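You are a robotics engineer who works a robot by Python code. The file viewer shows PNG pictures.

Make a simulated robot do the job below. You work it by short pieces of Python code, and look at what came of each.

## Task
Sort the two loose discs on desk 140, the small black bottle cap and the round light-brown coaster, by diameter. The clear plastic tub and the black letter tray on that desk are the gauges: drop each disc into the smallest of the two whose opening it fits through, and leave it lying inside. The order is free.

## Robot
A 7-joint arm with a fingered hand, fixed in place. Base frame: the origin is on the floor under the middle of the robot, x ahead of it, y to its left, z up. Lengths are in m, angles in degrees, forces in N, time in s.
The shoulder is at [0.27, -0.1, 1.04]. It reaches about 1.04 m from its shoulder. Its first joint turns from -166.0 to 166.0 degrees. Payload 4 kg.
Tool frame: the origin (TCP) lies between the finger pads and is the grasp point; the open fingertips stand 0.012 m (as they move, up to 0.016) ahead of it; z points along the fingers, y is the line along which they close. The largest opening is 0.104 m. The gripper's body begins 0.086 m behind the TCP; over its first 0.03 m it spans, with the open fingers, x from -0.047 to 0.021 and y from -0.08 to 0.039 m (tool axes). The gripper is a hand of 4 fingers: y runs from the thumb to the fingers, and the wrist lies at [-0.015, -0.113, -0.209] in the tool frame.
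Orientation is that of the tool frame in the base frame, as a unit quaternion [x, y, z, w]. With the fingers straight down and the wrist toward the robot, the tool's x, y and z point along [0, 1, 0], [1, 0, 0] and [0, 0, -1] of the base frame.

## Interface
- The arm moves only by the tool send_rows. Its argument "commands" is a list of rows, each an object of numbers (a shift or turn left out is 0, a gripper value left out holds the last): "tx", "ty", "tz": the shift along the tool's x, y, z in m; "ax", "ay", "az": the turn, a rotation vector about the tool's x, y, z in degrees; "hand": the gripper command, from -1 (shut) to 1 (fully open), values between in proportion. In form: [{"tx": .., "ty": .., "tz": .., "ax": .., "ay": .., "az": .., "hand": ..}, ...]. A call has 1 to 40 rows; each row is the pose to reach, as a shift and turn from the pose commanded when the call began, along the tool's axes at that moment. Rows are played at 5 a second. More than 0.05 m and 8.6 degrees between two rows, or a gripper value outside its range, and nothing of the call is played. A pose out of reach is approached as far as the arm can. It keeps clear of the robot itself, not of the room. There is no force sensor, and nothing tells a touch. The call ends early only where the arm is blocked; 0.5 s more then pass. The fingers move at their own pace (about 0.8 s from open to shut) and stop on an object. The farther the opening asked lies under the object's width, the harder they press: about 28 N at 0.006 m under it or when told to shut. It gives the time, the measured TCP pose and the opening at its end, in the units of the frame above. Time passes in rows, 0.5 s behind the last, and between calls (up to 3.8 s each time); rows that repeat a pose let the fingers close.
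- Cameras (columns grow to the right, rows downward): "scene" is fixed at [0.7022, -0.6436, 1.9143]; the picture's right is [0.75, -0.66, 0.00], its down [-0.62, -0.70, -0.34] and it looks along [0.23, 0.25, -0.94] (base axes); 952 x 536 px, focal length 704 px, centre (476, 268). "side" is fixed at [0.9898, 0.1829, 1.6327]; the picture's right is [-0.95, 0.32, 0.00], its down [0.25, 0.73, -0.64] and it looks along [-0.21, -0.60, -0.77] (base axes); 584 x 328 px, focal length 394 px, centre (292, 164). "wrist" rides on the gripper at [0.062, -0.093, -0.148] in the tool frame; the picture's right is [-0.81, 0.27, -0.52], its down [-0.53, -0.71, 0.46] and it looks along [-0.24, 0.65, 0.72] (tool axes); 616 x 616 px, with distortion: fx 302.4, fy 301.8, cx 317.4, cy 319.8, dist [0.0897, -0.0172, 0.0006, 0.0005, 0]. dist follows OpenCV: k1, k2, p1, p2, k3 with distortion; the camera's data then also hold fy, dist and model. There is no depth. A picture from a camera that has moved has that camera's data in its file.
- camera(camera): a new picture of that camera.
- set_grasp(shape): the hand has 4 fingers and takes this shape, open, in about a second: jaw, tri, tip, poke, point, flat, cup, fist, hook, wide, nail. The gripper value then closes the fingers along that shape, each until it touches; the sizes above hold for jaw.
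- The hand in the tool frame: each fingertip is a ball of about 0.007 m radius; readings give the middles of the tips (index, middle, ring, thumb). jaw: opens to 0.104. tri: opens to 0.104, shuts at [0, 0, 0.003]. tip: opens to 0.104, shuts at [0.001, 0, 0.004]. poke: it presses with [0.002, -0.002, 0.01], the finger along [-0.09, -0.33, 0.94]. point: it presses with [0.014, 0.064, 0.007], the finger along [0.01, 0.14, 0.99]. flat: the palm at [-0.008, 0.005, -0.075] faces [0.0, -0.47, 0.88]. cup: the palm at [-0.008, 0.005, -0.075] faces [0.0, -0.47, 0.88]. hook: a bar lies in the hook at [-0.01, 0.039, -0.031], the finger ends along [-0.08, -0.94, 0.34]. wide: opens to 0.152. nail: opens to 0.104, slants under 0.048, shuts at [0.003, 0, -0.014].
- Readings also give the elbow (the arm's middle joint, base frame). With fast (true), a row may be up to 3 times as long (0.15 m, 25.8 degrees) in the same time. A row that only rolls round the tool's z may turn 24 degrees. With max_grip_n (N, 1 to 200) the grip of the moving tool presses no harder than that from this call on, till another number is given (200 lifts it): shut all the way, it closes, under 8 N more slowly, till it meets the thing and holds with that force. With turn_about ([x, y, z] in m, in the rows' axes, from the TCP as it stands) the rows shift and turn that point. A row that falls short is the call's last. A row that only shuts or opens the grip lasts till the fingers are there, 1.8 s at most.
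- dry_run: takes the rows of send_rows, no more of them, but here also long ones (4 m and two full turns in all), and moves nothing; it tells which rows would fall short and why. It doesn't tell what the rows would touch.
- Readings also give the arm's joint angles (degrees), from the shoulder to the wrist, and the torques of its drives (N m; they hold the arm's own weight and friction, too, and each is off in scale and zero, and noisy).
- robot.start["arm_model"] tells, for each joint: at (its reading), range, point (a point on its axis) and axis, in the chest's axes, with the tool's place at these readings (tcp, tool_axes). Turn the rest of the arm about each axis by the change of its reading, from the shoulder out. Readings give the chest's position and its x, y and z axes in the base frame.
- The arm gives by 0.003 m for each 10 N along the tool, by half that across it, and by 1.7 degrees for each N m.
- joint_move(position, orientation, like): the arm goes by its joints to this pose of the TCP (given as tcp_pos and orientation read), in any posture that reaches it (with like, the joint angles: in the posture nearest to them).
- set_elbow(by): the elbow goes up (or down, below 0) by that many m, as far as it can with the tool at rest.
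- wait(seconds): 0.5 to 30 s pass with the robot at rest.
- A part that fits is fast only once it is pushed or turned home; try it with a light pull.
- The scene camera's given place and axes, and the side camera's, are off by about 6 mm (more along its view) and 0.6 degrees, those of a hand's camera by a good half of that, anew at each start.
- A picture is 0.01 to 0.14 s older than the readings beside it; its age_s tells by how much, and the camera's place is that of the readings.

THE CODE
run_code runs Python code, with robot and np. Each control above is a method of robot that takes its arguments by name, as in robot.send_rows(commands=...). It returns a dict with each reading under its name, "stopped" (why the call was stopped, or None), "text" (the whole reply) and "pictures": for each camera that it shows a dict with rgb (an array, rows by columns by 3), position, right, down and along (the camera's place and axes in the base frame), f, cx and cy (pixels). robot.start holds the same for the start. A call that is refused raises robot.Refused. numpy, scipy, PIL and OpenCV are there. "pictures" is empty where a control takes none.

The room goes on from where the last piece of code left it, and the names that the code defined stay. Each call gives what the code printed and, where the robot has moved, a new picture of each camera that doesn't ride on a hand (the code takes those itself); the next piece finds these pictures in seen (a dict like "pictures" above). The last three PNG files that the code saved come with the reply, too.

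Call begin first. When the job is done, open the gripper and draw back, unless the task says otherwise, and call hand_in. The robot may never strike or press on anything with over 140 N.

Request:
begin()

```text
The code runs in /workdir/runs/start0.
time: 0.0
tcp_pos: [0.2995, -0.4104, 1.0144]
orientation: [0.707, 0.707, 0.0, -0.001]
width: 0.1035
shape: jaw
fingertips: [[0.0056, 0.058, 0.0034], [-0.0113, 0.0592, 0.0038], [-0.0281, 0.0596, -0.0001], [-0.0007, -0.0585, 0.0018]]
joint angles: [103.7, 0.0, -1.0, 135.2, 41.0, 62.7, -129.9]
joint torques: [0.38, -9.33, -0.57, -6.81, 0.39, 0.52, -0.03]
elbow: [0.2584, -0.1402, 1.4666]
chest position: [0.2699, -0.0013, 1.0389]
chest axes: [[1.0, 0.0, -0.0012], [0.0, 1.0, 0.0014], [0.0012, -0.0014, 1.0]]
at 0 s; pictures: scene, side
```

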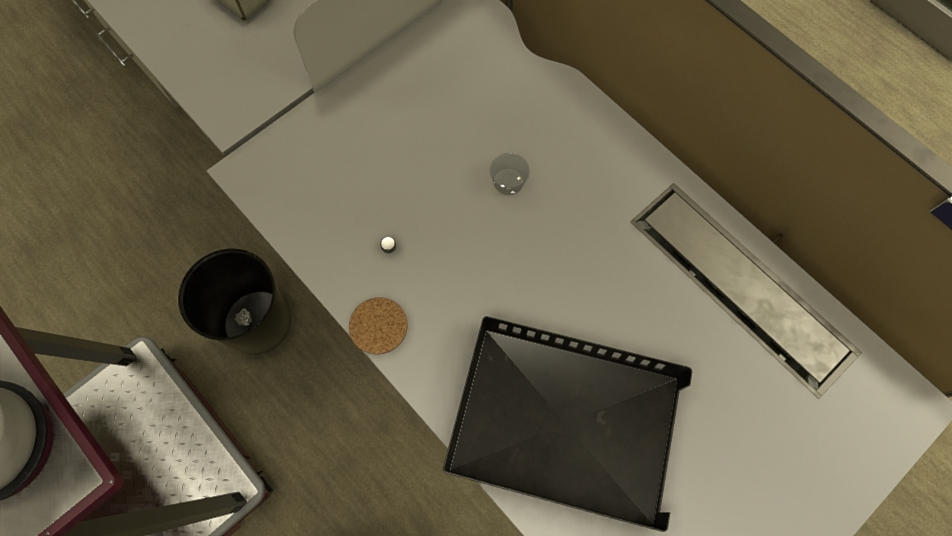

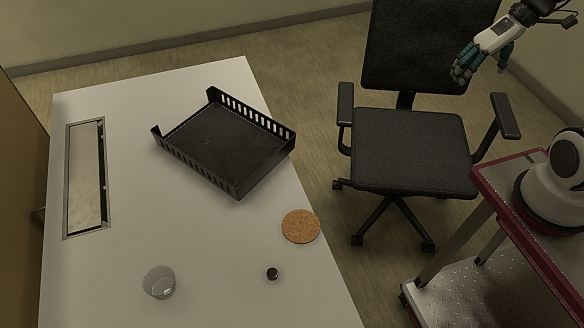

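```python
from PIL import Image
s=robot.start
for k,v in s.items():
    if k!='pictures': print(k,':',v)
for k,p in s['pictures'].items():
    print(k,{a:b for a,b in p.items() if a!='rgb'})
im=Image.fromarray(s['pictures']['scene']['rgb'])
im.crop((320,130,560,370)).resize((960,960),Image.LANCZOS).save('a.png')
im=Image.fromarray(s['pictures']['side']['rgb'])
im.crop((120,70,340,320)).resize((880,1000),Image.LANCZOS).save('b.png')
```

```text
stopped : None
text : time: 0.0
tcp_pos: [0.2995, -0.4104, 1.0144]
orientation: [0.707, 0.707, 0.0, -0.001]
width: 0.1035
shape: jaw
fingertips: [[0.0056, 0.058, 0.0034], [-0.0113, 0.0592, 0.0038], [-0.0281, 0.0596, -0.0001], [-0.0007, -0.0585, 0.0018]]
joint angles: [103.7, 0.0, -1.0, 135.2, 41.0, 62.7, -129.9]
joint torques: [0.38, -9.33, -0.57, -6.81, 0.39, 0.52, -0.03]
elbow: [0.2584, -0.1402, 1.4666]
chest position: [0.2699, -0.0013, 1.0389]
chest axes: [[1.0, 0.0, -0.0012], [0.0, 1.0, 0.0014], [0.0012, -0.0014, 1.0]]
time : 0.0
tcp_pos : [0.2995, -0.4104, 1.0144]
orientation : [0.707, 0.707, 0.0, -0.001]
width : 0.1035
shape : jaw
fingertips : [[0.0056, 0.058, 0.0034], [-0.0113, 0.0592, 0.0038], [-0.0281, 0.0596, -0.0001], [-0.0007, -0.0585, 0.0018]]
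joint angles : [103.7, 0.0, -1.0, 135.2, 41.0, 62.7, -129.9]
joint torques : [0.38, -9.33, -0.57, -6.81, 0.39, 0.52, -0.03]
elbow : [0.2584, -0.1402, 1.4666]
chest position : [0.2699, -0.0013, 1.0389]
chest axes : [[1.0, 0.0, -0.0012], [0.0, 1.0, 0.0014], [0.0012, -0.0014, 1.0]]
arm_model : {'at': [103.65, -0.01, -0.99, 135.19, 40.98, 62.65, -129.87], 'range': [[-164.0, 164.0], [-84.0, 118.0], [-147.0, 147.0], [2.0, 147.0], [-164.0, 164.0], [-115.0, 115.0], [-172.0, 172.0]], 'point': [[-0.0011, -0.0988, -0.1429], [-0.0013, -0.0986, 0.0011], [-0.0014, -0.0984, 0.1283], [-0.0119, -0.1367, 0.4252], [-0.0404, -0.2463, 0.3682], [-0.0857, -0.4209, 0.187], [-0.0435, -0.421, 0.1312]], 'axis': [[0.0012, -0.0014, -1.0], [0.9718, -0.236, 0.0015], [-0.0012, 0.0016, 1.0], [0.9675, -0.2527, 0.0015], [-0.1773, -0.683, -0.7086], [0.6123, -0.6402, 0.4639], [0.6029, -0.0014, -0.7978]], 'slides': [False, False, False, False, False, False, False], 'tcp': [0.028, -0.4063, -0.0221], 'tool_axes': [[0.0, 1.0, -0.0018], [1.0, 0.0, 0.0014], [0.0014, -0.0018, -1.0]]}
scene {'position': array([ 0.7022, -0.6436,  1.9143]), 'right': array([ 0.7473, -0.6645,  0.    ]), 'down': array([-0.6249, -0.7028, -0.3398]), 'along': array([ 0.2258,  0.2539, -0.9405]), 'f': 704.5, 'cx': 476.0, 'cy': 268.0, 'age_s': 0.017}
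wrist {'position': array([ 0.2061, -0.3472,  1.1626]), 'right': array([ 0.2774, -0.8099,  0.517 ]), 'down': array([-0.7133, -0.5341, -0.4539]), 'along': array([ 0.6437, -0.2428, -0.7258]), 'f': 302.4, 'cx': 317.4, 'cy': 319.8, 'fy': 301.8, 'dist': array([ 0.0897, -0.0172,  0.0006,  0.0005,  0.    ]), 'model': 'radial', 'age_s': 0.051}
side {'position': array([0.9898, 0.1829, 1.6327]), 'right': array([-0.9465,  0.3228,  0.    ]), 'down': array([ 0.2491,  0.7302, -0.6362]), 'along': array([-0.2054, -0.6021, -0.7715]), 'f': 394.4, 'cx': 292.0, 'cy': 164.0, 'age_s': 0.024}
at 0 s; pictures: a.png, b.png
```

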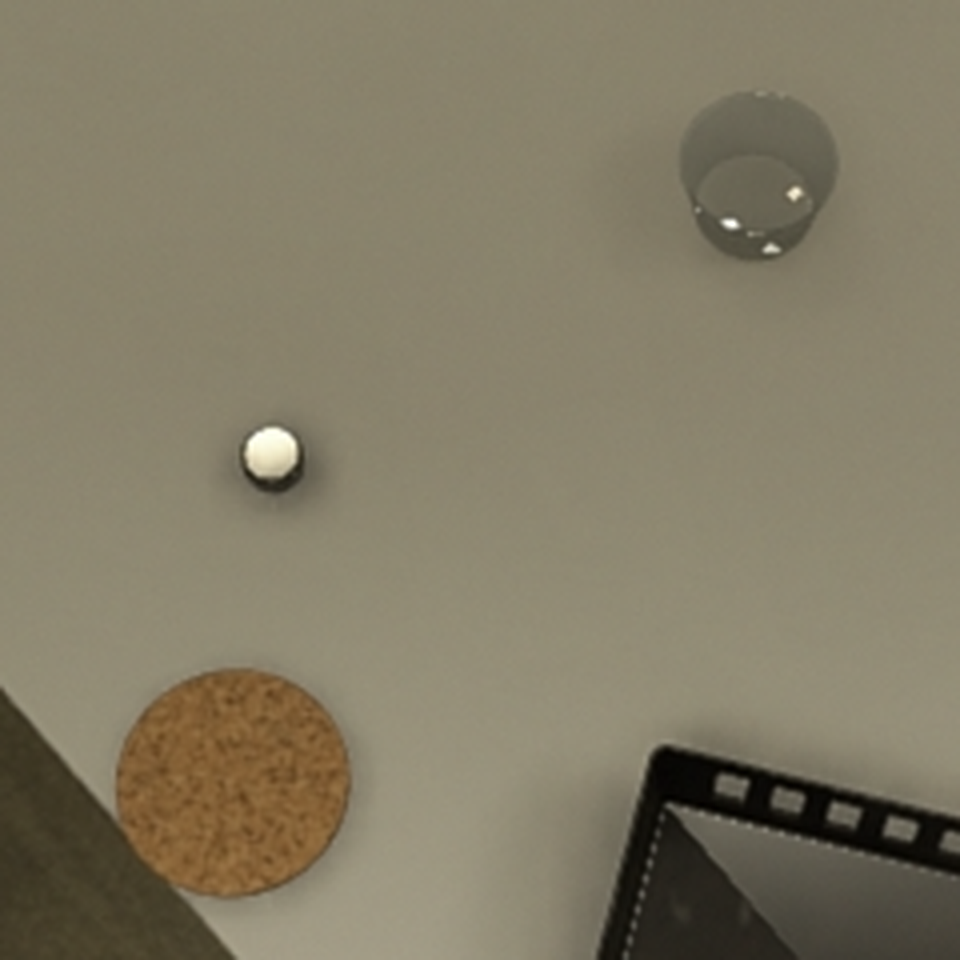

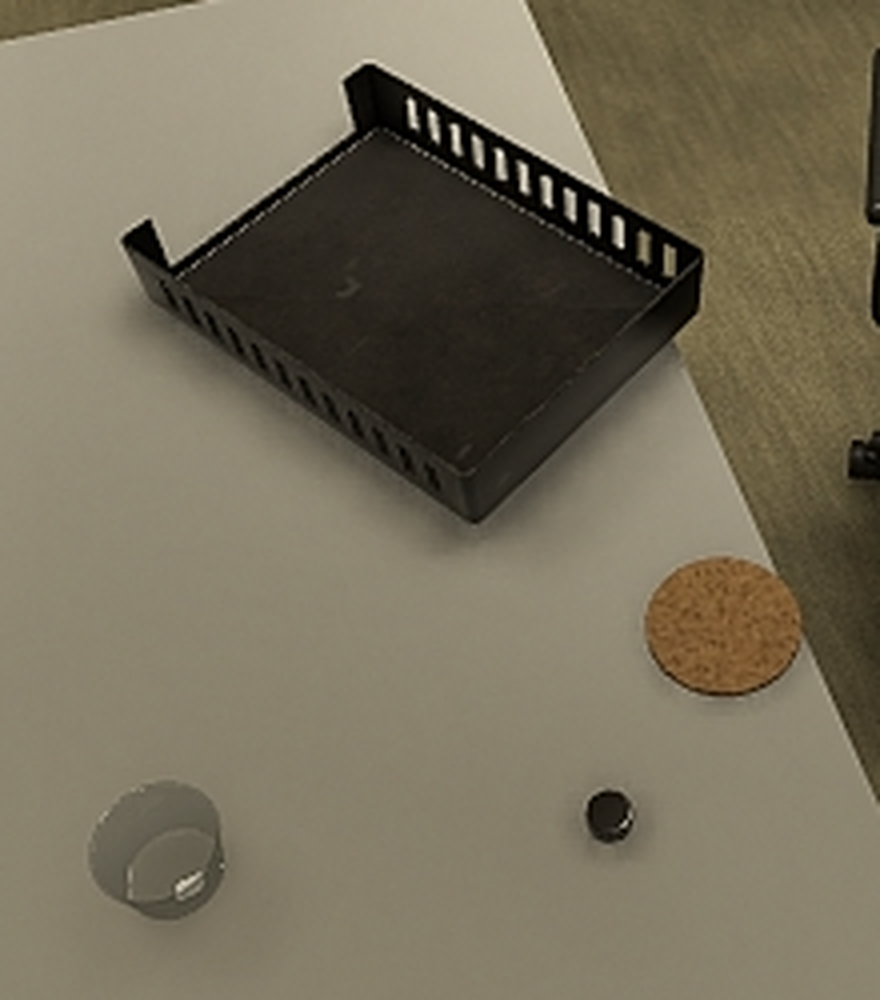

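```python
import cv2
from scipy.spatial.transform import Rotation as R
def ray(p,u,v):
    if 'dist' in p:
        K=np.array([[p['f'],0,p['cx']],[0,p['fy'],p['cy']],[0,0,1]])
        x,y=cv2.undistortPoints(np.array([[[u,v]]],float),K,np.array(p['dist']))[0,0]
    else:
        x=(u-p['cx'])/p['f']; y=(v-p['cy'])/p['f']
    d=np.array(p['right'])*x+np.array(p['down'])*y+np.array(p['along'])
    return np.array(p['position']),d/np.linalg.norm(d)
def tri(obs):
    A=np.zeros((3,3));b=np.zeros(3);rs=[]
    for p,u,v in obs:
        o,d=ray(p,u,v);M=np.eye(3)-np.outer(d,d);A+=M;b+=M@o;rs.append((o,M))
    X=np.linalg.solve(A,b)
    return X,[np.linalg.norm(M@(X-o)) for o,M in rs]
def onz(p,u,v,z):
    o,d=ray(p,u,v);return o+d*(z-o[2])/d[2]
def proj(p,X):
    X=np.atleast_2d(X)-np.array(p['position'])
    c=np.stack([X@np.array(p['right']),X@np.array(p['down']),X@np.array(p['along'])],1)
    K=np.array([[p['f'],0,p['cx']],[0,p.get('fy',p['f']),p['cy']],[0,0,1]])
    return cv2.projectPoints(c,np.zeros(3),np.zeros(3),K,np.array(p.get('dist',np.zeros(5)),float))[0][:,0]
np.set_printoptions(precision=4,suppress=True)
S=s['pictures']['scene'];D=s['pictures']['side']
def a(u,v):return (S,320+u/4,130+v/4)
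def b(u,v):return (D,120+u/4,70+v/4)
print('coaster',tri([a(233,782),b(723,624)]))
print('cap top',tri([a(272,452),b(608,812)]))
print('tub rim',tri([a(759,162),b(156,845)]))
print('tub bottom',tri([a(753,207),b(175,872)]))
print('tray corner top',tri([a(660,748),b(467,472)]))
print('tray corner top2',tri([(S,444,469),b(702,255)]))
print('tray corner top3',tri([(S,692,370),b(124,238)]))
print('tray corner top4',tri([(S,668,530),b(368,64)]))
Image.fromarray(s['pictures']['wrist']['rgb']).save('a.png')
```

```text
coaster (array([ 0.7941, -0.2996,  0.753 ]), [np.float64(0.007020289068878245), np.float64(0.007020289068877995)])
cap top (array([ 0.9013, -0.1971,  0.7632]), [np.float64(0.0076418840846634705), np.float64(0.007641884084663275)])
tub rim (array([ 1.1459, -0.2446,  0.7958]), [np.float64(0.0076013185396796926), np.float64(0.007601318539680269)])
tub bottom (array([ 1.1448, -0.2455,  0.7553]), [np.float64(0.008323739324259527), np.float64(0.00832373932425945)])
tray corner top (array([ 0.9262, -0.4215,  0.8175]), [np.float64(0.005886555103909617), np.float64(0.005886555103909693)])
tray corner top2 (array([ 0.7214, -0.5567,  0.8152]), [np.float64(0.0051442384846594105), np.float64(0.005144238484659192)])
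tray corner top3 (array([ 1.1109, -0.7018,  0.8195]), [np.float64(0.005323715259687853), np.float64(0.0053237152596878395)])
tray corner top4 (array([ 0.9078, -0.8381,  0.8194]), [np.float64(0.003365653493117377), np.float64(0.0033656534931171037)])
at 0 s; pictures: a.png
```

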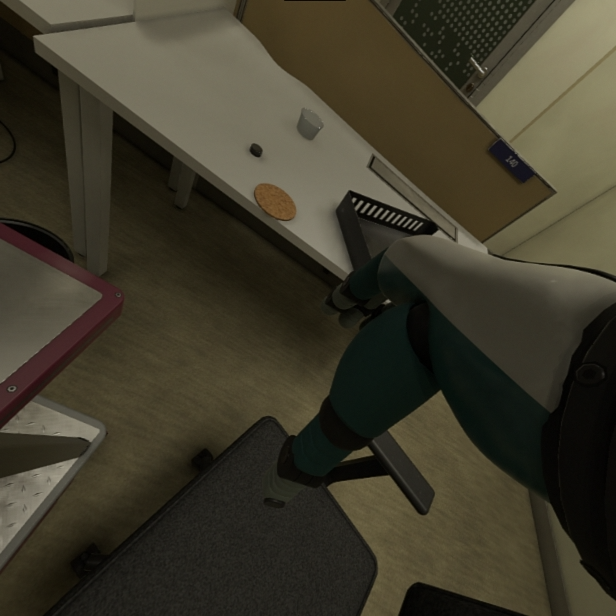

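```python
last=dict(robot.start)
cmd={'p':np.array(last['tcp_pos']),'R':R.from_quat(last['orientation']),'h':1.0}
def show(r):
    print('t',r['time'],'pos',r['tcp_pos'],'q',r['orientation'],'w',r['width'],'stop',r['stopped'])
    print('  joints',r['joint angles'],'tq',r['joint torques'])
def mkrows(p,Rt,hand=None,step=0.035,astep=7,hold=0):
    dp=cmd['R'].inv().apply(np.array(p)-cmd['p']); rv=np.degrees((cmd['R'].inv()*Rt).as_rotvec())
    n=int(max(1,np.ceil(np.linalg.norm(dp)/step),np.ceil(np.linalg.norm(rv)/astep)))
    rows=[]
    for i in list(range(1,n+1))+[n]*hold:
        f=i/n
        r=dict(zip(['tx','ty','tz','ax','ay','az'],[float(x) for x in np.r_[dp*f,rv*f]]))
        if hand is not None: r['hand']=float(hand)
        rows.append(r)
    return rows
def move(p,Rt=None,hand=None,step=0.035,astep=7,hold=0,quiet=False,**kw):
    global last
    if Rt is None: Rt=cmd['R']
    rows=mkrows(p,Rt,hand,step,astep,hold)
    assert len(rows)<=40,len(rows)
    r=robot.send_rows(commands=rows,**kw); last=r
    if r['stopped']:
        print(r['text'])
        cmd['p']=np.array(r['tcp_pos']);cmd['R']=R.from_quat(r['orientation'])
    else:
        cmd['p']=np.array(p,float);cmd['R']=Rt
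    if hand is not None: cmd['h']=hand
    if not quiet:
        show(r); print('  err',np.array(r['tcp_pos'])-np.array(p),np.degrees((R.from_quat(r['orientation'])*Rt.inv()).as_rotvec()))
    return r
def dry(p,Rt):
    r=robot.dry_run(commands=mkrows(p,Rt,step=0.05,astep=8)); print(r['text'])
R0=R.from_matrix(np.array([[0,1,0],[1,0,0],[0,0,-1]]).T)
def Ry(yaw,pitch=0):
    return R.from_euler('z',yaw,degrees=True)*R.from_euler('y',-pitch,degrees=True)*R0
def cam(name='wrist',fn=None):
    p=robot.camera(camera=name)['pictures'][name]
    if fn: Image.fromarray(p['rgb']).save(fn)
    return p
for uv in [(208,171),(350,335),(446,449),(520,535)]:
    print('edge',onz(S,*uv,0.75))
for uv in [(245,56),(320,230),(363,327)]:
    print('edge side',onz(D,*uv,0.75))
dry([0.72,-0.27,0.98],R0)
```

```text
edge [0.7381 0.1426 0.75  ]
edge [ 0.7414 -0.2775  0.75  ]
edge [ 0.7401 -0.5285  0.75  ]
edge [ 0.741  -0.7024  0.75  ]
edge side [ 0.7521 -1.0593  0.75  ]
edge side [ 0.7576 -0.2766  0.75  ]
edge side [ 0.757  -0.0238  0.75  ]
every row is in reach
fingertips at the last pose, as now bent (base frame): [[0.778, -0.262, 0.979], [0.779, -0.279, 0.978], [0.779, -0.296, 0.982], [0.661, -0.268, 0.98]]
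at 0 s; pictures: scene, side
```

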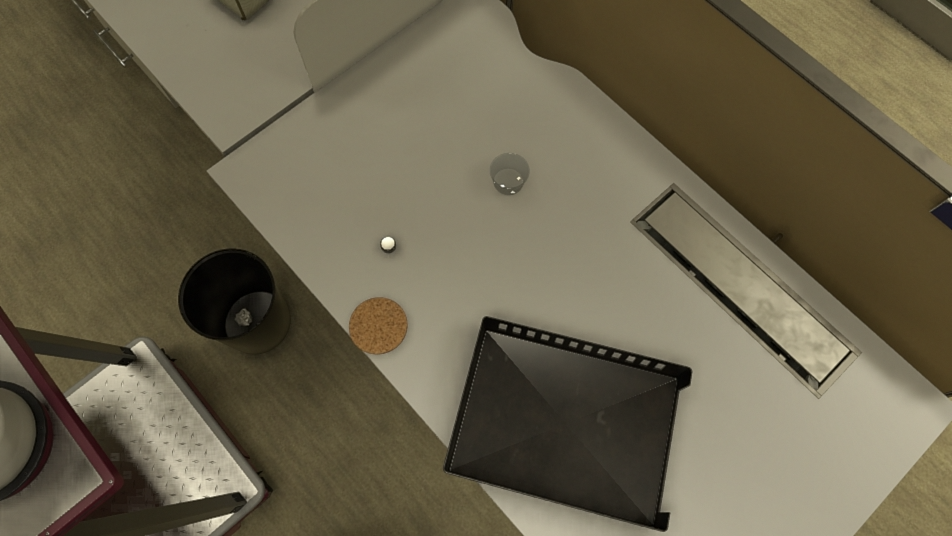

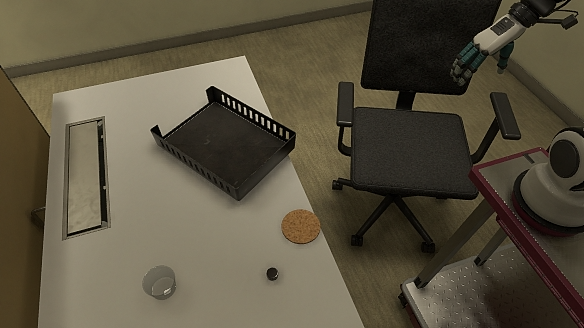

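```python
move([0.55,-0.41,1.01],R0)
move([0.72,-0.30,0.93],R0,hold=2)
W1=cam('wrist','a.png')
```

```text
t 2.9 pos [0.548, -0.41, 1.0136] q [0.707, 0.707, 0.0, -0.001] w 0.1038 stop None
  joints [78.8, 3.8, 16.2, 131.0, 53.7, 40.1, -103.6] tq [0.68, -11.66, -0.4, -7.08, 0.32, 0.3, -0.05]
  err [-0.002   0.      0.0036] [0.081 0.081 0.   ]
t 5.0 pos [0.7169, -0.2975, 0.9337] q [0.707, 0.707, -0.001, -0.002] w 0.1038 stop None
  joints [64.7, 19.2, 36.8, 130.8, 77.0, 7.8, -107.5] tq [0.66, -14.87, 1.81, -6.47, 0.07, 0.36, -0.09]
  err [-0.0031  0.0025  0.0037] [0.081  0.2431 0.    ]
at 5 s; pictures: scene, side, a.png
```

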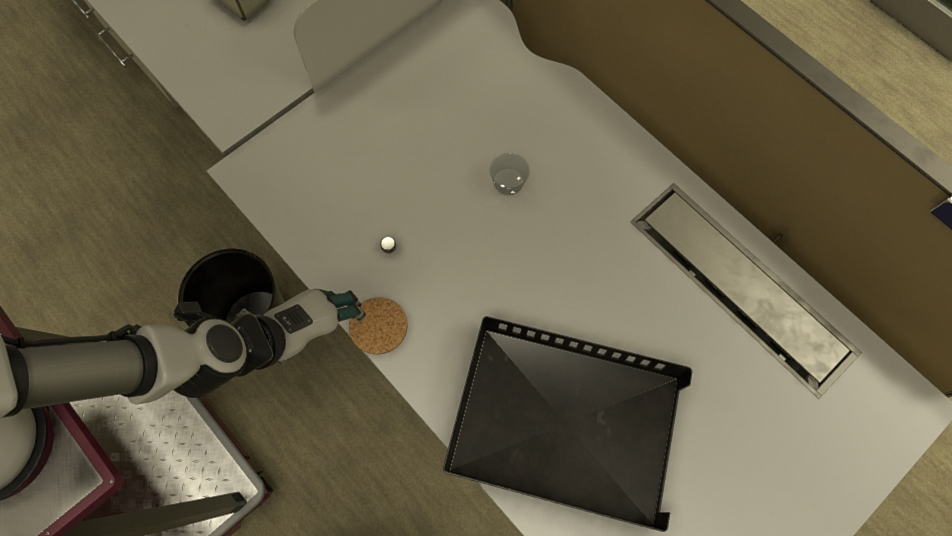

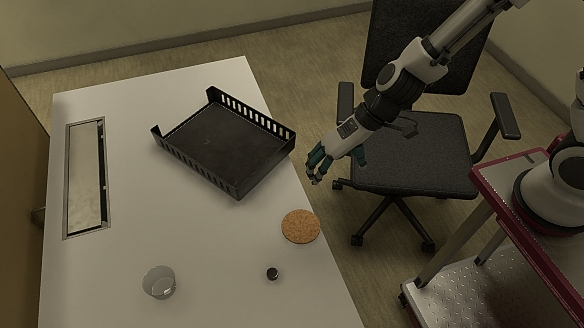

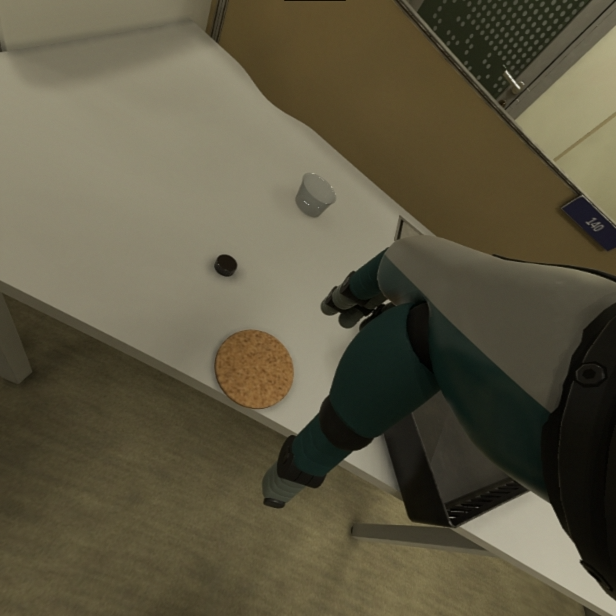

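```python
move([0.78,-0.33,0.85],R0,hold=2)
W2=cam('wrist','a.png')
move([0.88,-0.23,0.85],R0,hold=2)
W3=cam('wrist','b.png')
move([0.86,-0.35,0.90],Ry(20),hold=2)
W4=cam('wrist','c.png')
for W in (W1,W2,W3,W4): print({a:b for a,b in W.items() if a!='rgb'})
```

```text
t 6.6 pos [0.7809, -0.328, 0.8533] q [0.707, 0.707, 0.0, -0.001] w 0.1038 stop None
  joints [73.4, 45.3, 54.2, 121.3, 70.9, -13.6, -113.4] tq [0.09, -21.25, 5.71, -4.89, -0.22, 0.35, -0.11]
  err [0.0009 0.002  0.0033] [0.081 0.081 0.   ]
t 8.7 pos [0.8806, -0.2272, 0.8523] q [0.707, 0.707, 0.0, -0.001] w 0.1038 stop None
  joints [55.7, 50.5, 54.8, 112.0, 75.4, -24.0, -109.0] tq [0.35, -23.09, 6.76, -4.97, -0.45, 0.32, -0.02]
  err [0.0006 0.0028 0.0023] [0.081 0.081 0.   ]
t 11.6 pos [0.8603, -0.346, 0.9035] q [0.572, 0.82, -0.001, 0.001] w 0.1038 stop None
  joints [39.7, 36.7, 11.3, 100.2, 50.1, 28.7, -93.9] tq [0.07, -25.07, 0.98, -7.6, 0.18, -0.02, -0.02]
  err [0.0003 0.004  0.0035] [-0.1596 -0.0281  0.2038]
{'position': array([ 0.6244, -0.2349,  1.0806]), 'right': array([ 0.2776, -0.8106,  0.5156]), 'down': array([-0.7141, -0.5331, -0.4536]), 'along': array([ 0.6426, -0.2424, -0.7269]), 'f': 302.4, 'cx': 317.4, 'cy': 319.8, 'fy': 301.8, 'dist': array([ 0.0897, -0.0172,  0.0006,  0.0005,  0.    ]), 'model': 'radial', 'age_s': 0.041}
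{'position': array([ 0.6867, -0.2653,  1.0017]), 'right': array([ 0.2757, -0.8114,  0.5155]), 'down': array([-0.7139, -0.5319, -0.4555]), 'along': array([ 0.6437, -0.2425, -0.7259]), 'f': 302.4, 'cx': 317.4, 'cy': 319.8, 'fy': 301.8, 'dist': array([ 0.0897, -0.0172,  0.0006,  0.0005,  0.    ]), 'model': 'radial', 'age_s': 0.043}
{'position': array([ 0.7869, -0.1653,  1.0007]), 'right': array([ 0.2769, -0.8114,  0.5147]), 'down': array([-0.7135, -0.5324, -0.4555]), 'along': array([ 0.6437, -0.2411, -0.7263]), 'f': 302.4, 'cx': 317.4, 'cy': 319.8, 'fy': 301.8, 'dist': array([ 0.0897, -0.0172,  0.0006,  0.0005,  0.    ]), 'model': 'radial', 'age_s': 0.022}
{'position': array([ 0.751 , -0.3196,  1.0504]), 'right': array([ 0.5383, -0.6645,  0.5184]), 'down': array([-0.4841, -0.7473, -0.4552]), 'along': array([ 0.6898, -0.0059, -0.724 ]), 'f': 302.4, 'cx': 317.4, 'cy': 319.8, 'fy': 301.8, 'dist': array([ 0.0897, -0.0172,  0.0006,  0.0005,  0.    ]), 'model': 'radial', 'age_s': 0.023}
at 12 s; pictures: scene, side, a.png, b.png, c.png
```

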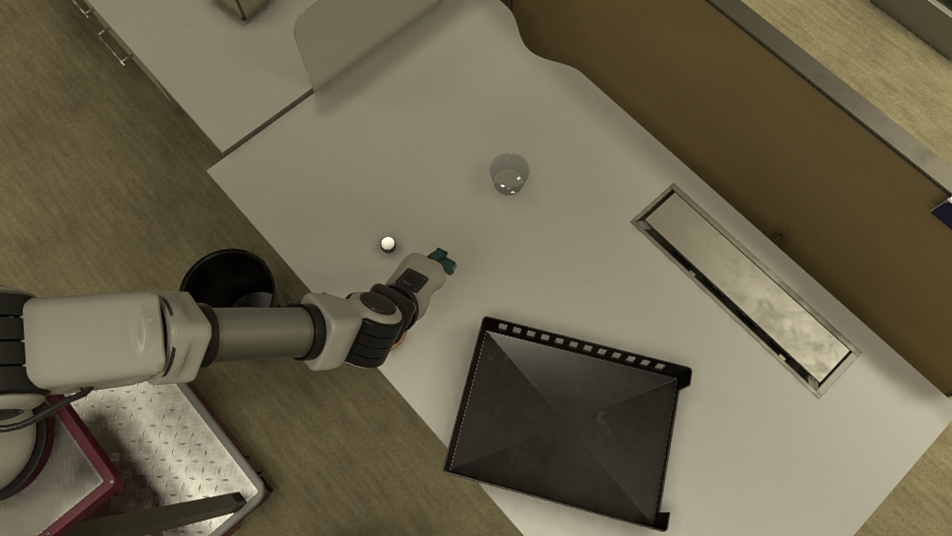

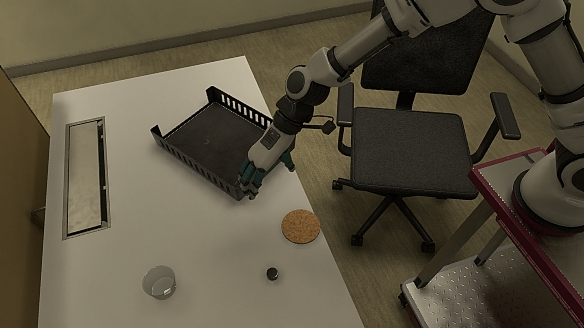

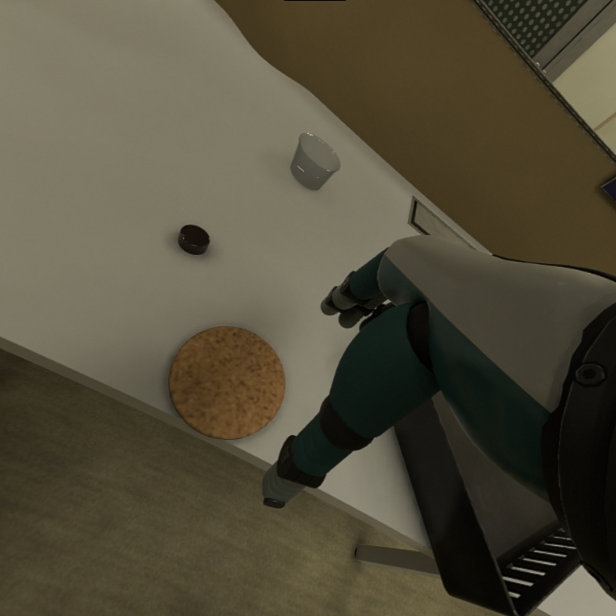

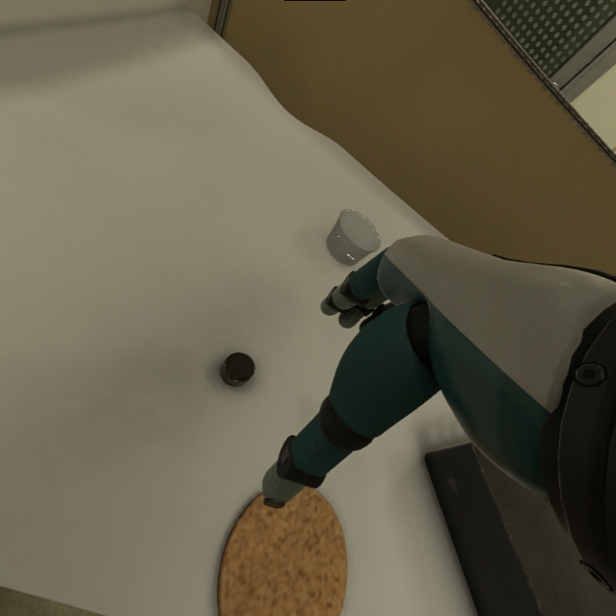

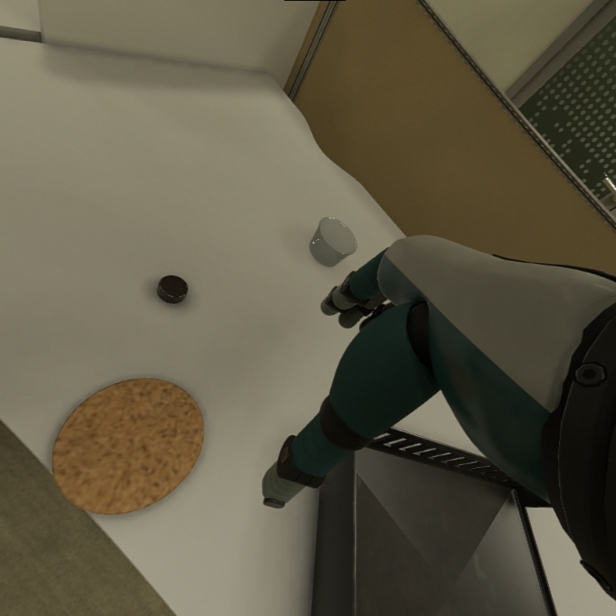

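```python
from scipy.optimize import least_squares
def crop(p,u,v,r=30,k=8):
    return np.array(Image.fromarray(p['rgb']).crop((u-r,v-r,u+r,v+r)).resize((2*r*k,2*r*k),Image.BICUBIC))
def br(x,g=0.6): return (255*(x/255.)**g).astype(np.uint8)
Image.fromarray(br(np.vstack([np.hstack([crop(W1,226,265),crop(W2,194,239)]),np.hstack([crop(W3,238,369),crop(W4,172,289)])]))).save('a.png')
Image.fromarray(br(np.vstack([np.hstack([crop(W1,315,195,40,6),crop(W2,315,160,40,6)]),np.hstack([crop(W3,353,236,40,6),crop(W4,333,241,40,6)])]),0.9)).save('b.png')
def corkcont(p):
    hsv=cv2.cvtColor(p['rgb'],cv2.COLOR_RGB2HSV)
    rgb=cv2.GaussianBlur(p['rgb'].astype(np.float32),(0,0),0.7)
    m=((rgb[...,0]-rgb[...,1])>16)&(rgb[...,0]>70)
    m=cv2.morphologyEx(m.astype(np.uint8),cv2.MORPH_OPEN,np.ones((3,3)))
    cs,_=cv2.findContours(m,cv2.RETR_EXTERNAL,cv2.CHAIN_APPROX_NONE)
    best=None
    for c in cs:
        A=cv2.contourArea(c)
        if A<500: continue
        (x,y),r=cv2.minEnclosingCircle(c)
        sc=A/(np.pi*r*r)
        if best is None or sc>best[0]: best=(sc,c)
    return best[1][:,0].astype(float)
cs=[(W,corkcont(W)) for W in (W1,W2,W4)]
def res(x,cs):
    out=[]
    for W,c in cs:
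        P=np.array([onz(W,u,v,x[2]) for u,v in c[::3]])
        out.append(np.hypot(P[:,0]-x[0],P[:,1]-x[1])-x[3])
    return np.concatenate(out)
f=least_squares(res,[0.79,-0.3,0.755,0.05],args=(cs,),loss='soft_l1',f_scale=0.001);print(f.x,np.std(f.fun))
for W,c in cs+[(S,corkcont(S)),(D,corkcont(D))]:
    g=least_squares(lambda x:res([x[0],x[1],f.x[2],x[2]],[(W,c)]),[0.79,-0.3,0.05]);print(g.x,np.std(g.fun))
Image.fromarray(crop(W2,227,382,75,6)).save('c.png')
```

```text
[ 0.8015 -0.2963  0.7481  0.0495] 0.0007748072375141666
[ 0.8012 -0.2952  0.0495] 0.0004441546949679475
[ 0.8021 -0.2972  0.049 ] 0.0004920625263273581
[ 0.8014 -0.2962  0.0497] 0.00022565728421577536
[ 0.7877 -0.2944  0.05  ] 0.0005248351802805469
[ 0.8    -0.3065  0.0508] 0.0007166277153365015
at 12 s; pictures: a.png, b.png, c.png
```

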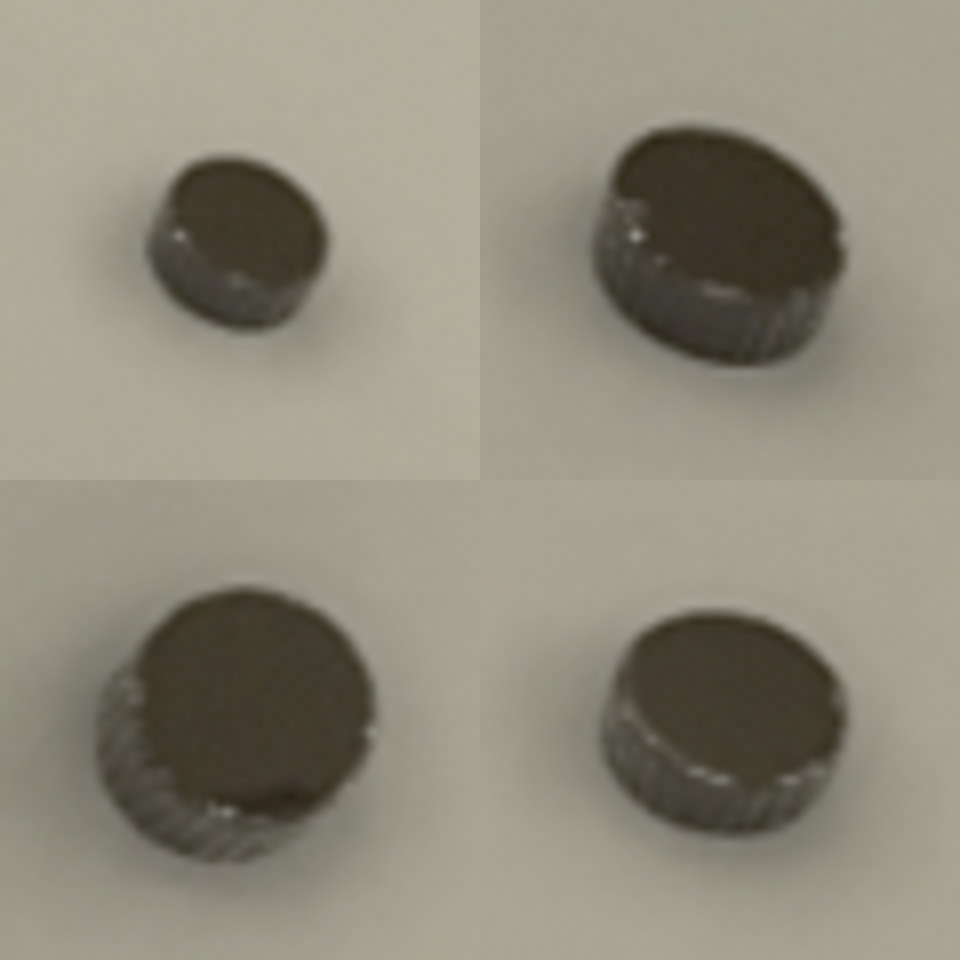

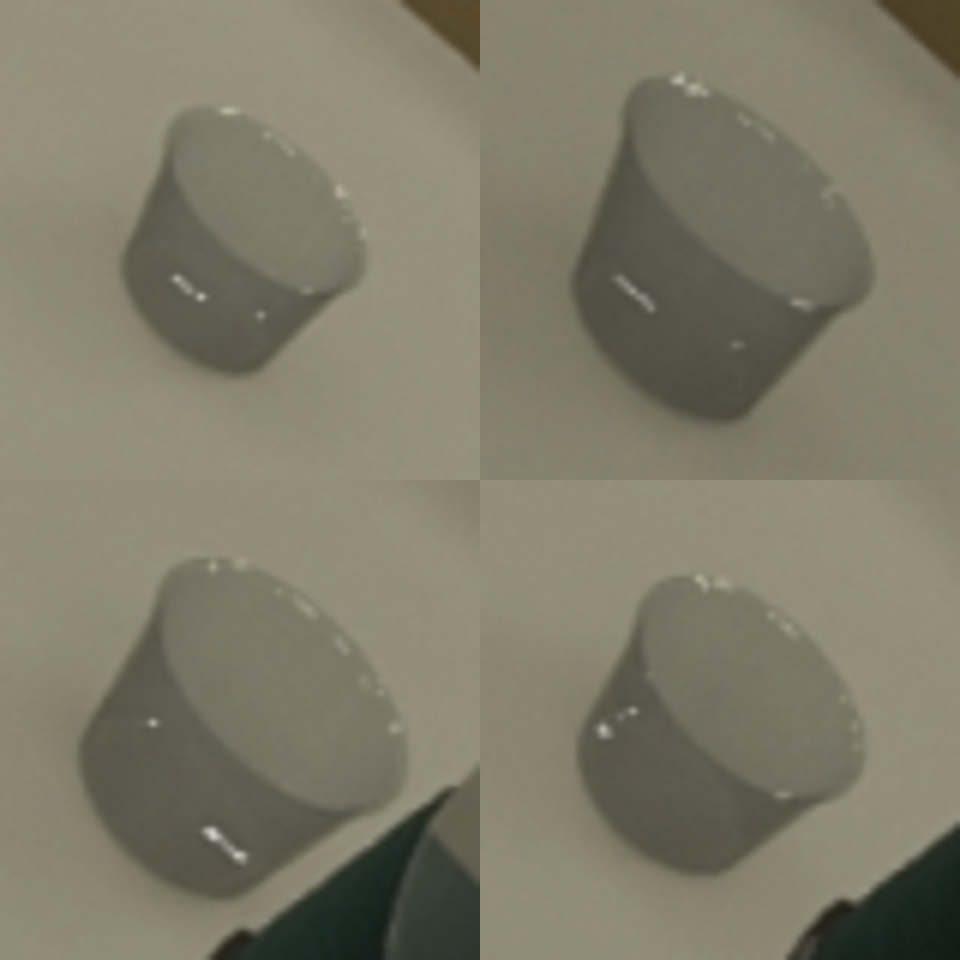

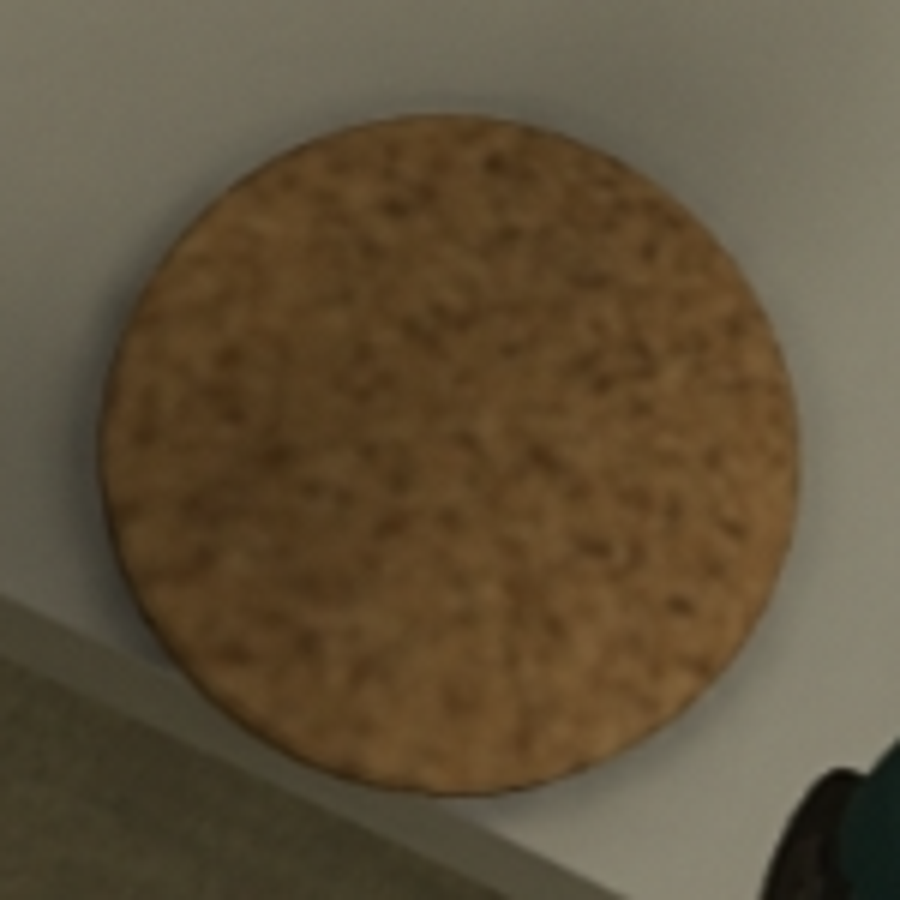

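```python
def cp(W,u,v,x,y,r,k): return (W,u-r+(x%480+0.5)/k-0.5,v-r+(y%480+0.5)/k-0.5)
capobs=[cp(W1,226,265,247,221,30,8),cp(W2,194,239,727,210,30,8),cp(W3,238,369,256,700,30,8),cp(W4,172,289,733,695,30,8)]
X,e=tri(capobs);print('cap top',X,np.array(e))
tubobs=[cp(W1,315,195,267,200,40,6),cp(W2,315,160,750,192,40,6),cp(W3,353,236,283,685,40,6),cp(W4,333,241,751,687,40,6)]
T,e=tri(tubobs);print('tub rim',T,np.array(e))
def circ(c,r,z,n=72):
    t=np.linspace(0,2*np.pi,n);return np.stack([c[0]+r*np.cos(t),c[1]+r*np.sin(t),np.full(n,z)],1)
def overlay(W,u,v,r,k,curves,g=0.7):
    im=br(crop(W,u,v,r,k),g).copy()
    for C in curves:
        q=(proj(W,C)-[u-r,v-r]+0.5)*k-0.5
        for x,y in q: cv2.circle(im,(int(round(x)),int(round(y))),1,(255,0,0),-1)
    return im
cc=[circ(X,0.014,X[2]),circ(X,0.0145,X[2]-0.013)]
Image.fromarray(np.vstack([np.hstack([overlay(W1,226,265,30,8,cc),overlay(W2,194,239,30,8,cc)]),np.hstack([overlay(W3,238,369,30,8,cc),overlay(W4,172,289,30,8,cc)])])).save('a.png')
cc=[circ(T,0.035,T[2]),circ(T,0.026,0.745)]
Image.fromarray(np.vstack([np.hstack([overlay(W1,315,195,40,6,cc),overlay(W2,315,160,40,6,cc)]),np.hstack([overlay(W3,353,236,40,6,cc),overlay(W4,333,241,40,6,cc)])])).save('b.png')
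```

```text
cap top [ 0.909  -0.1951  0.7562] [0.0012 0.0008 0.0006 0.0003]
tub rim [ 1.1536 -0.2457  0.7871] [0.0013 0.001  0.0002 0.0002]
at 12 s; pictures: a.png, b.png
```

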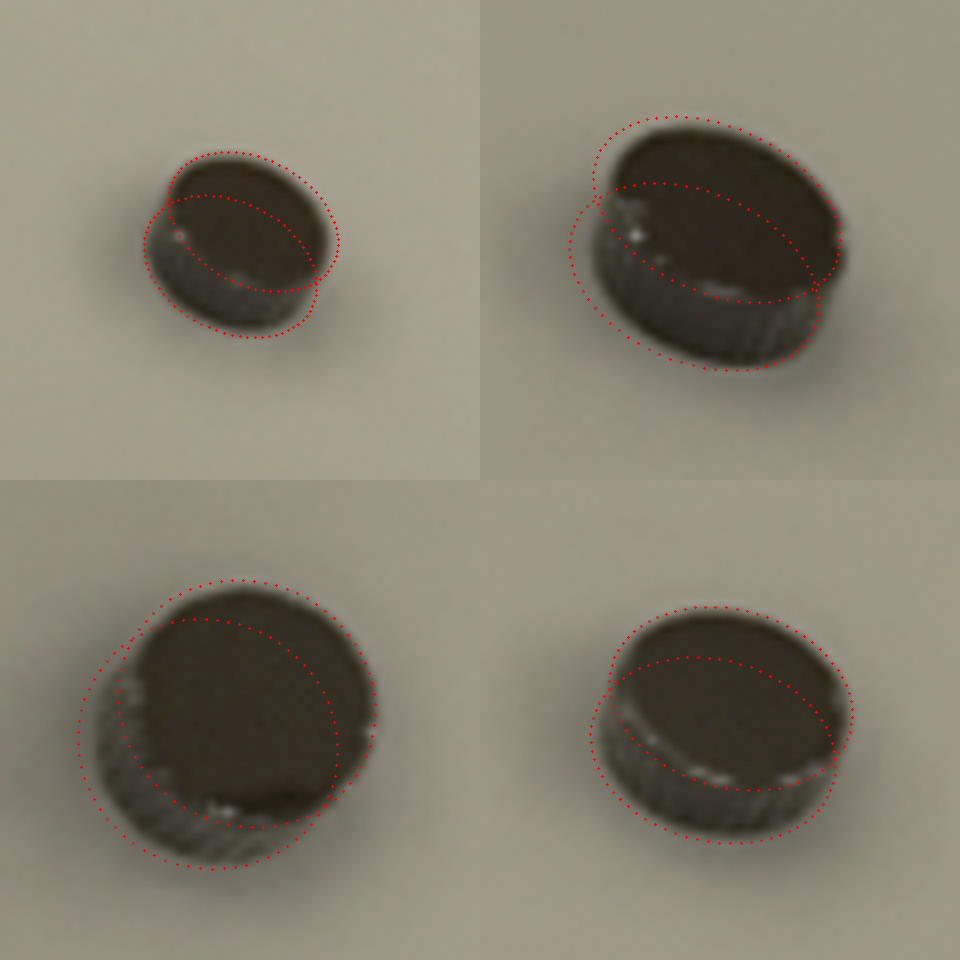

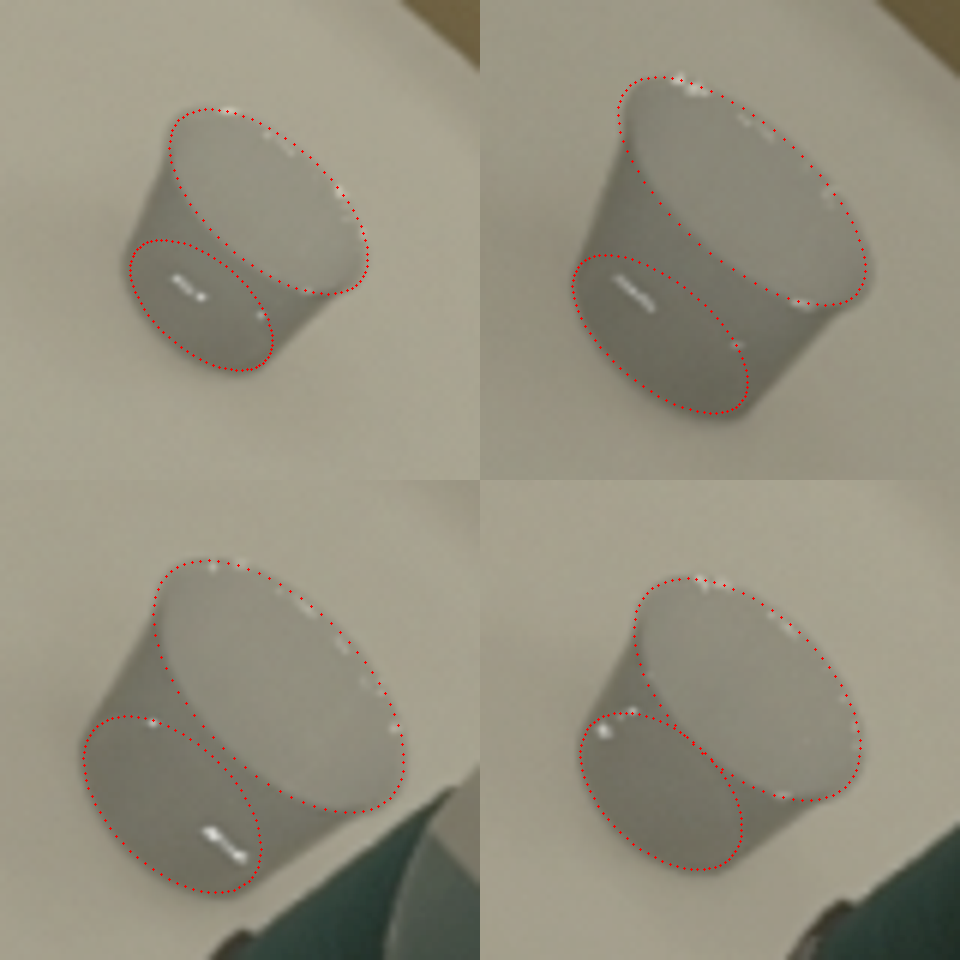

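```python
cmd['p']=cmd['p']+np.array([0.0005,0.0027,0.0032])
CAP=X.copy();TUB=T.copy();CO=np.array([0.8015,-0.2963,0.748])
move([0.905,-0.195,0.84],R0,hold=1)
r=robot.set_grasp(shape='tri');print(r['text'])
for h in (0.4,0.0,-0.2,-0.5,-0.7,-0.1):
    r=move(cmd['p'],hand=h,hold=3,quiet=True);print(h,r['width'],r['fingertips'],r['tcp_pos'])
W5=cam('wrist','a.png')
dry([1.153,-0.246,0.82],R0)
```

```text
t 13.9 pos [0.9042, -0.1942, 0.8388] q [0.707, 0.707, -0.001, 0.0] w 0.1038 stop None
  joints [33.7, 42.2, 29.1, 109.1, 64.3, -9.7, -84.5] tq [0.18, -24.81, 3.42, -5.91, -0.21, -0.08, -0.07]
  err [-0.0008  0.0008 -0.0012] [-0.081  0.081  0.   ]
time: 14.8
tcp_pos: [0.9044, -0.1946, 0.8391]
orientation: [0.707, 0.707, -0.001, 0.001]
width: 0.1021
shape: tri
fingertips: [[0.0092, 0.058, 0.003], [-0.0094, 0.0585, 0.0051], [-0.0244, -0.0079, -0.0513], [-0.0007, -0.0585, 0.0018]]
joint angles: [33.6, 42.2, 29.0, 109.0, 64.4, -9.6, -84.6]
joint torques: [0.29, -24.67, 3.22, -6.0, -0.2, -0.03, -0.08]
elbow: [0.5382, -0.2574, 1.3308]
chest position: [0.2714, -0.0014, 1.0389]
chest axes: [[1.0, 0.0, -0.0019], [0.0, 1.0, 0.0013], [0.0019, -0.0013, 1.0]]
0.4 0.0722 [[0.0085, 0.0428, 0.0038], [-0.0088, 0.0428, 0.0049], [-0.0253, -0.0075, -0.0549], [0.0001, -0.0437, 0.0028]] [0.9044, -0.1946, 0.8391]
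0.0 0.0514 [[0.0089, 0.0332, 0.0036], [-0.0074, 0.0329, 0.0039], [-0.0249, -0.0069, -0.0561], [-0.0002, -0.0335, 0.0024]] [0.9044, -0.1946, 0.8391]
-0.2 0.0403 [[0.0088, 0.0269, 0.0039], [-0.0092, 0.0286, 0.0051], [-0.0249, -0.0069, -0.0561], [-0.0012, -0.0277, 0.002]] [0.9044, -0.1946, 0.8391]
-0.5 0.0259 [[0.0077, 0.0198, 0.0042], [-0.0092, 0.0197, 0.0034], [-0.0246, -0.0071, -0.0552], [-0.0003, -0.021, 0.0027]] [0.9044, -0.1946, 0.8391]
-0.7 0.0152 [[0.0066, 0.0155, 0.004], [-0.0087, 0.0138, 0.0037], [-0.0246, -0.0071, -0.0552], [0.0, -0.0144, 0.0038]] [0.9044, -0.1946, 0.8391]
-0.1 0.0465 [[0.0074, 0.0306, 0.0047], [-0.0096, 0.0298, 0.0047], [-0.0246, -0.0071, -0.0552], [0.0003, -0.0309, 0.003]] [0.9044, -0.1946, 0.8391]
every row is in reach
fingertips at the last pose, as now bent (base frame): [[1.184, -0.239, 0.816], [1.183, -0.256, 0.816], [1.146, -0.272, 0.875], [1.122, -0.247, 0.816]]
at 23 s; pictures: scene, side, a.png
```

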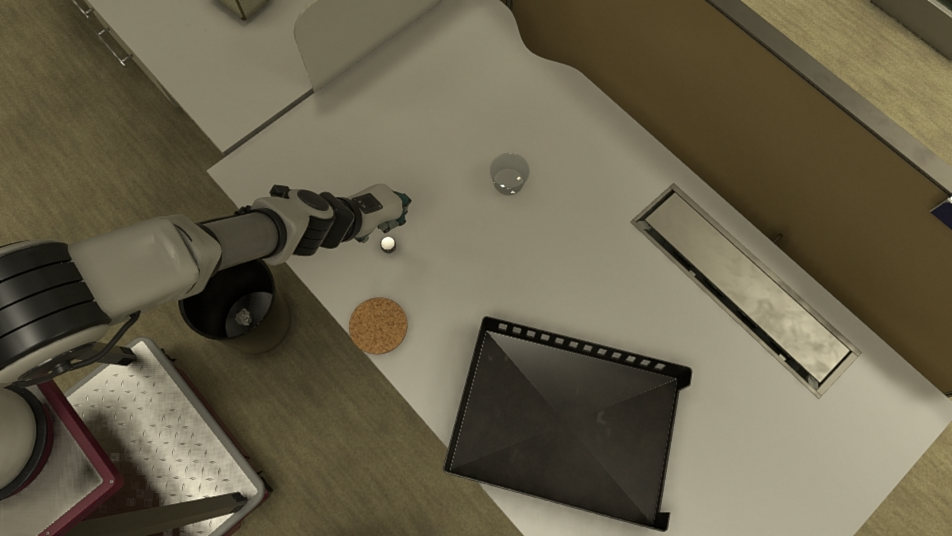

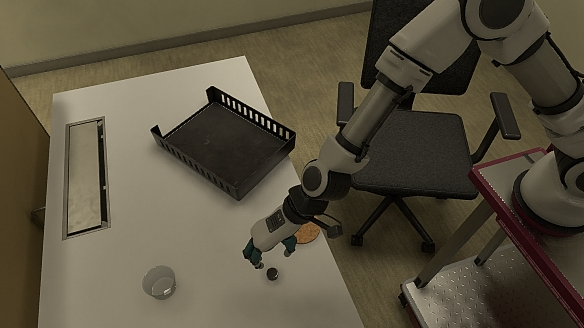

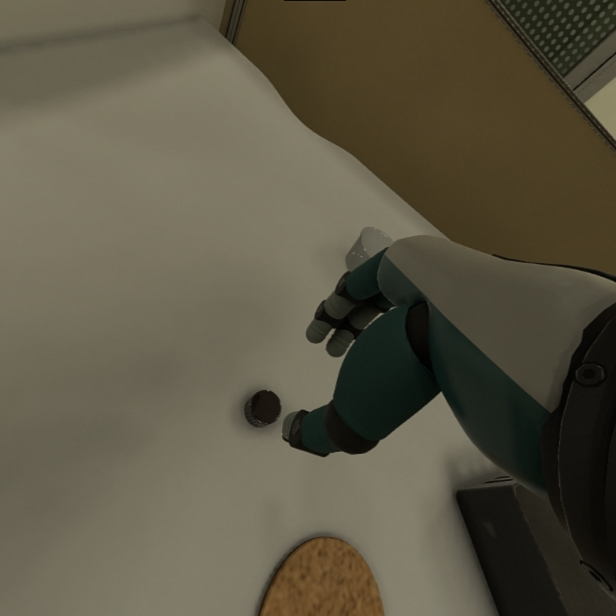

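```python
def tipsb(r):
    return np.array(r['tcp_pos'])+R.from_quat(r['orientation']).apply(np.array(r['fingertips']))
move([0.909,-0.195,0.782],R0,hold=2,step=0.02)
W6=cam('wrist')
tb=tipsb(last);print(tb)
cc=[circ(CAP,0.013,CAP[2]),circ(CAP,0.013,CAP[2]-0.012)]+[t[None] for t in tb]
Image.fromarray(overlay(W6,305,375,80,6,cc)).save('a.png')
```

```text
t 24.5 pos [0.9091, -0.1951, 0.7816] q [0.707, 0.707, -0.002, 0.0] w 0.0462 stop None
  joints [39.0, 52.2, 36.8, 107.8, 53.8, -17.9, -80.9] tq [0.69, -25.74, 5.48, -5.1, -0.38, 0.02, -0.02]
  err [ 0.0001 -0.0001 -0.0004] [-0.1621  0.1621  0.    ]
[[ 0.9397 -0.1877  0.7768]
 [ 0.9389 -0.2047  0.7768]
 [ 0.9022 -0.2195  0.8369]
 [ 0.8782 -0.1948  0.7787]]
at 25 s; pictures: scene, side, a.png
```

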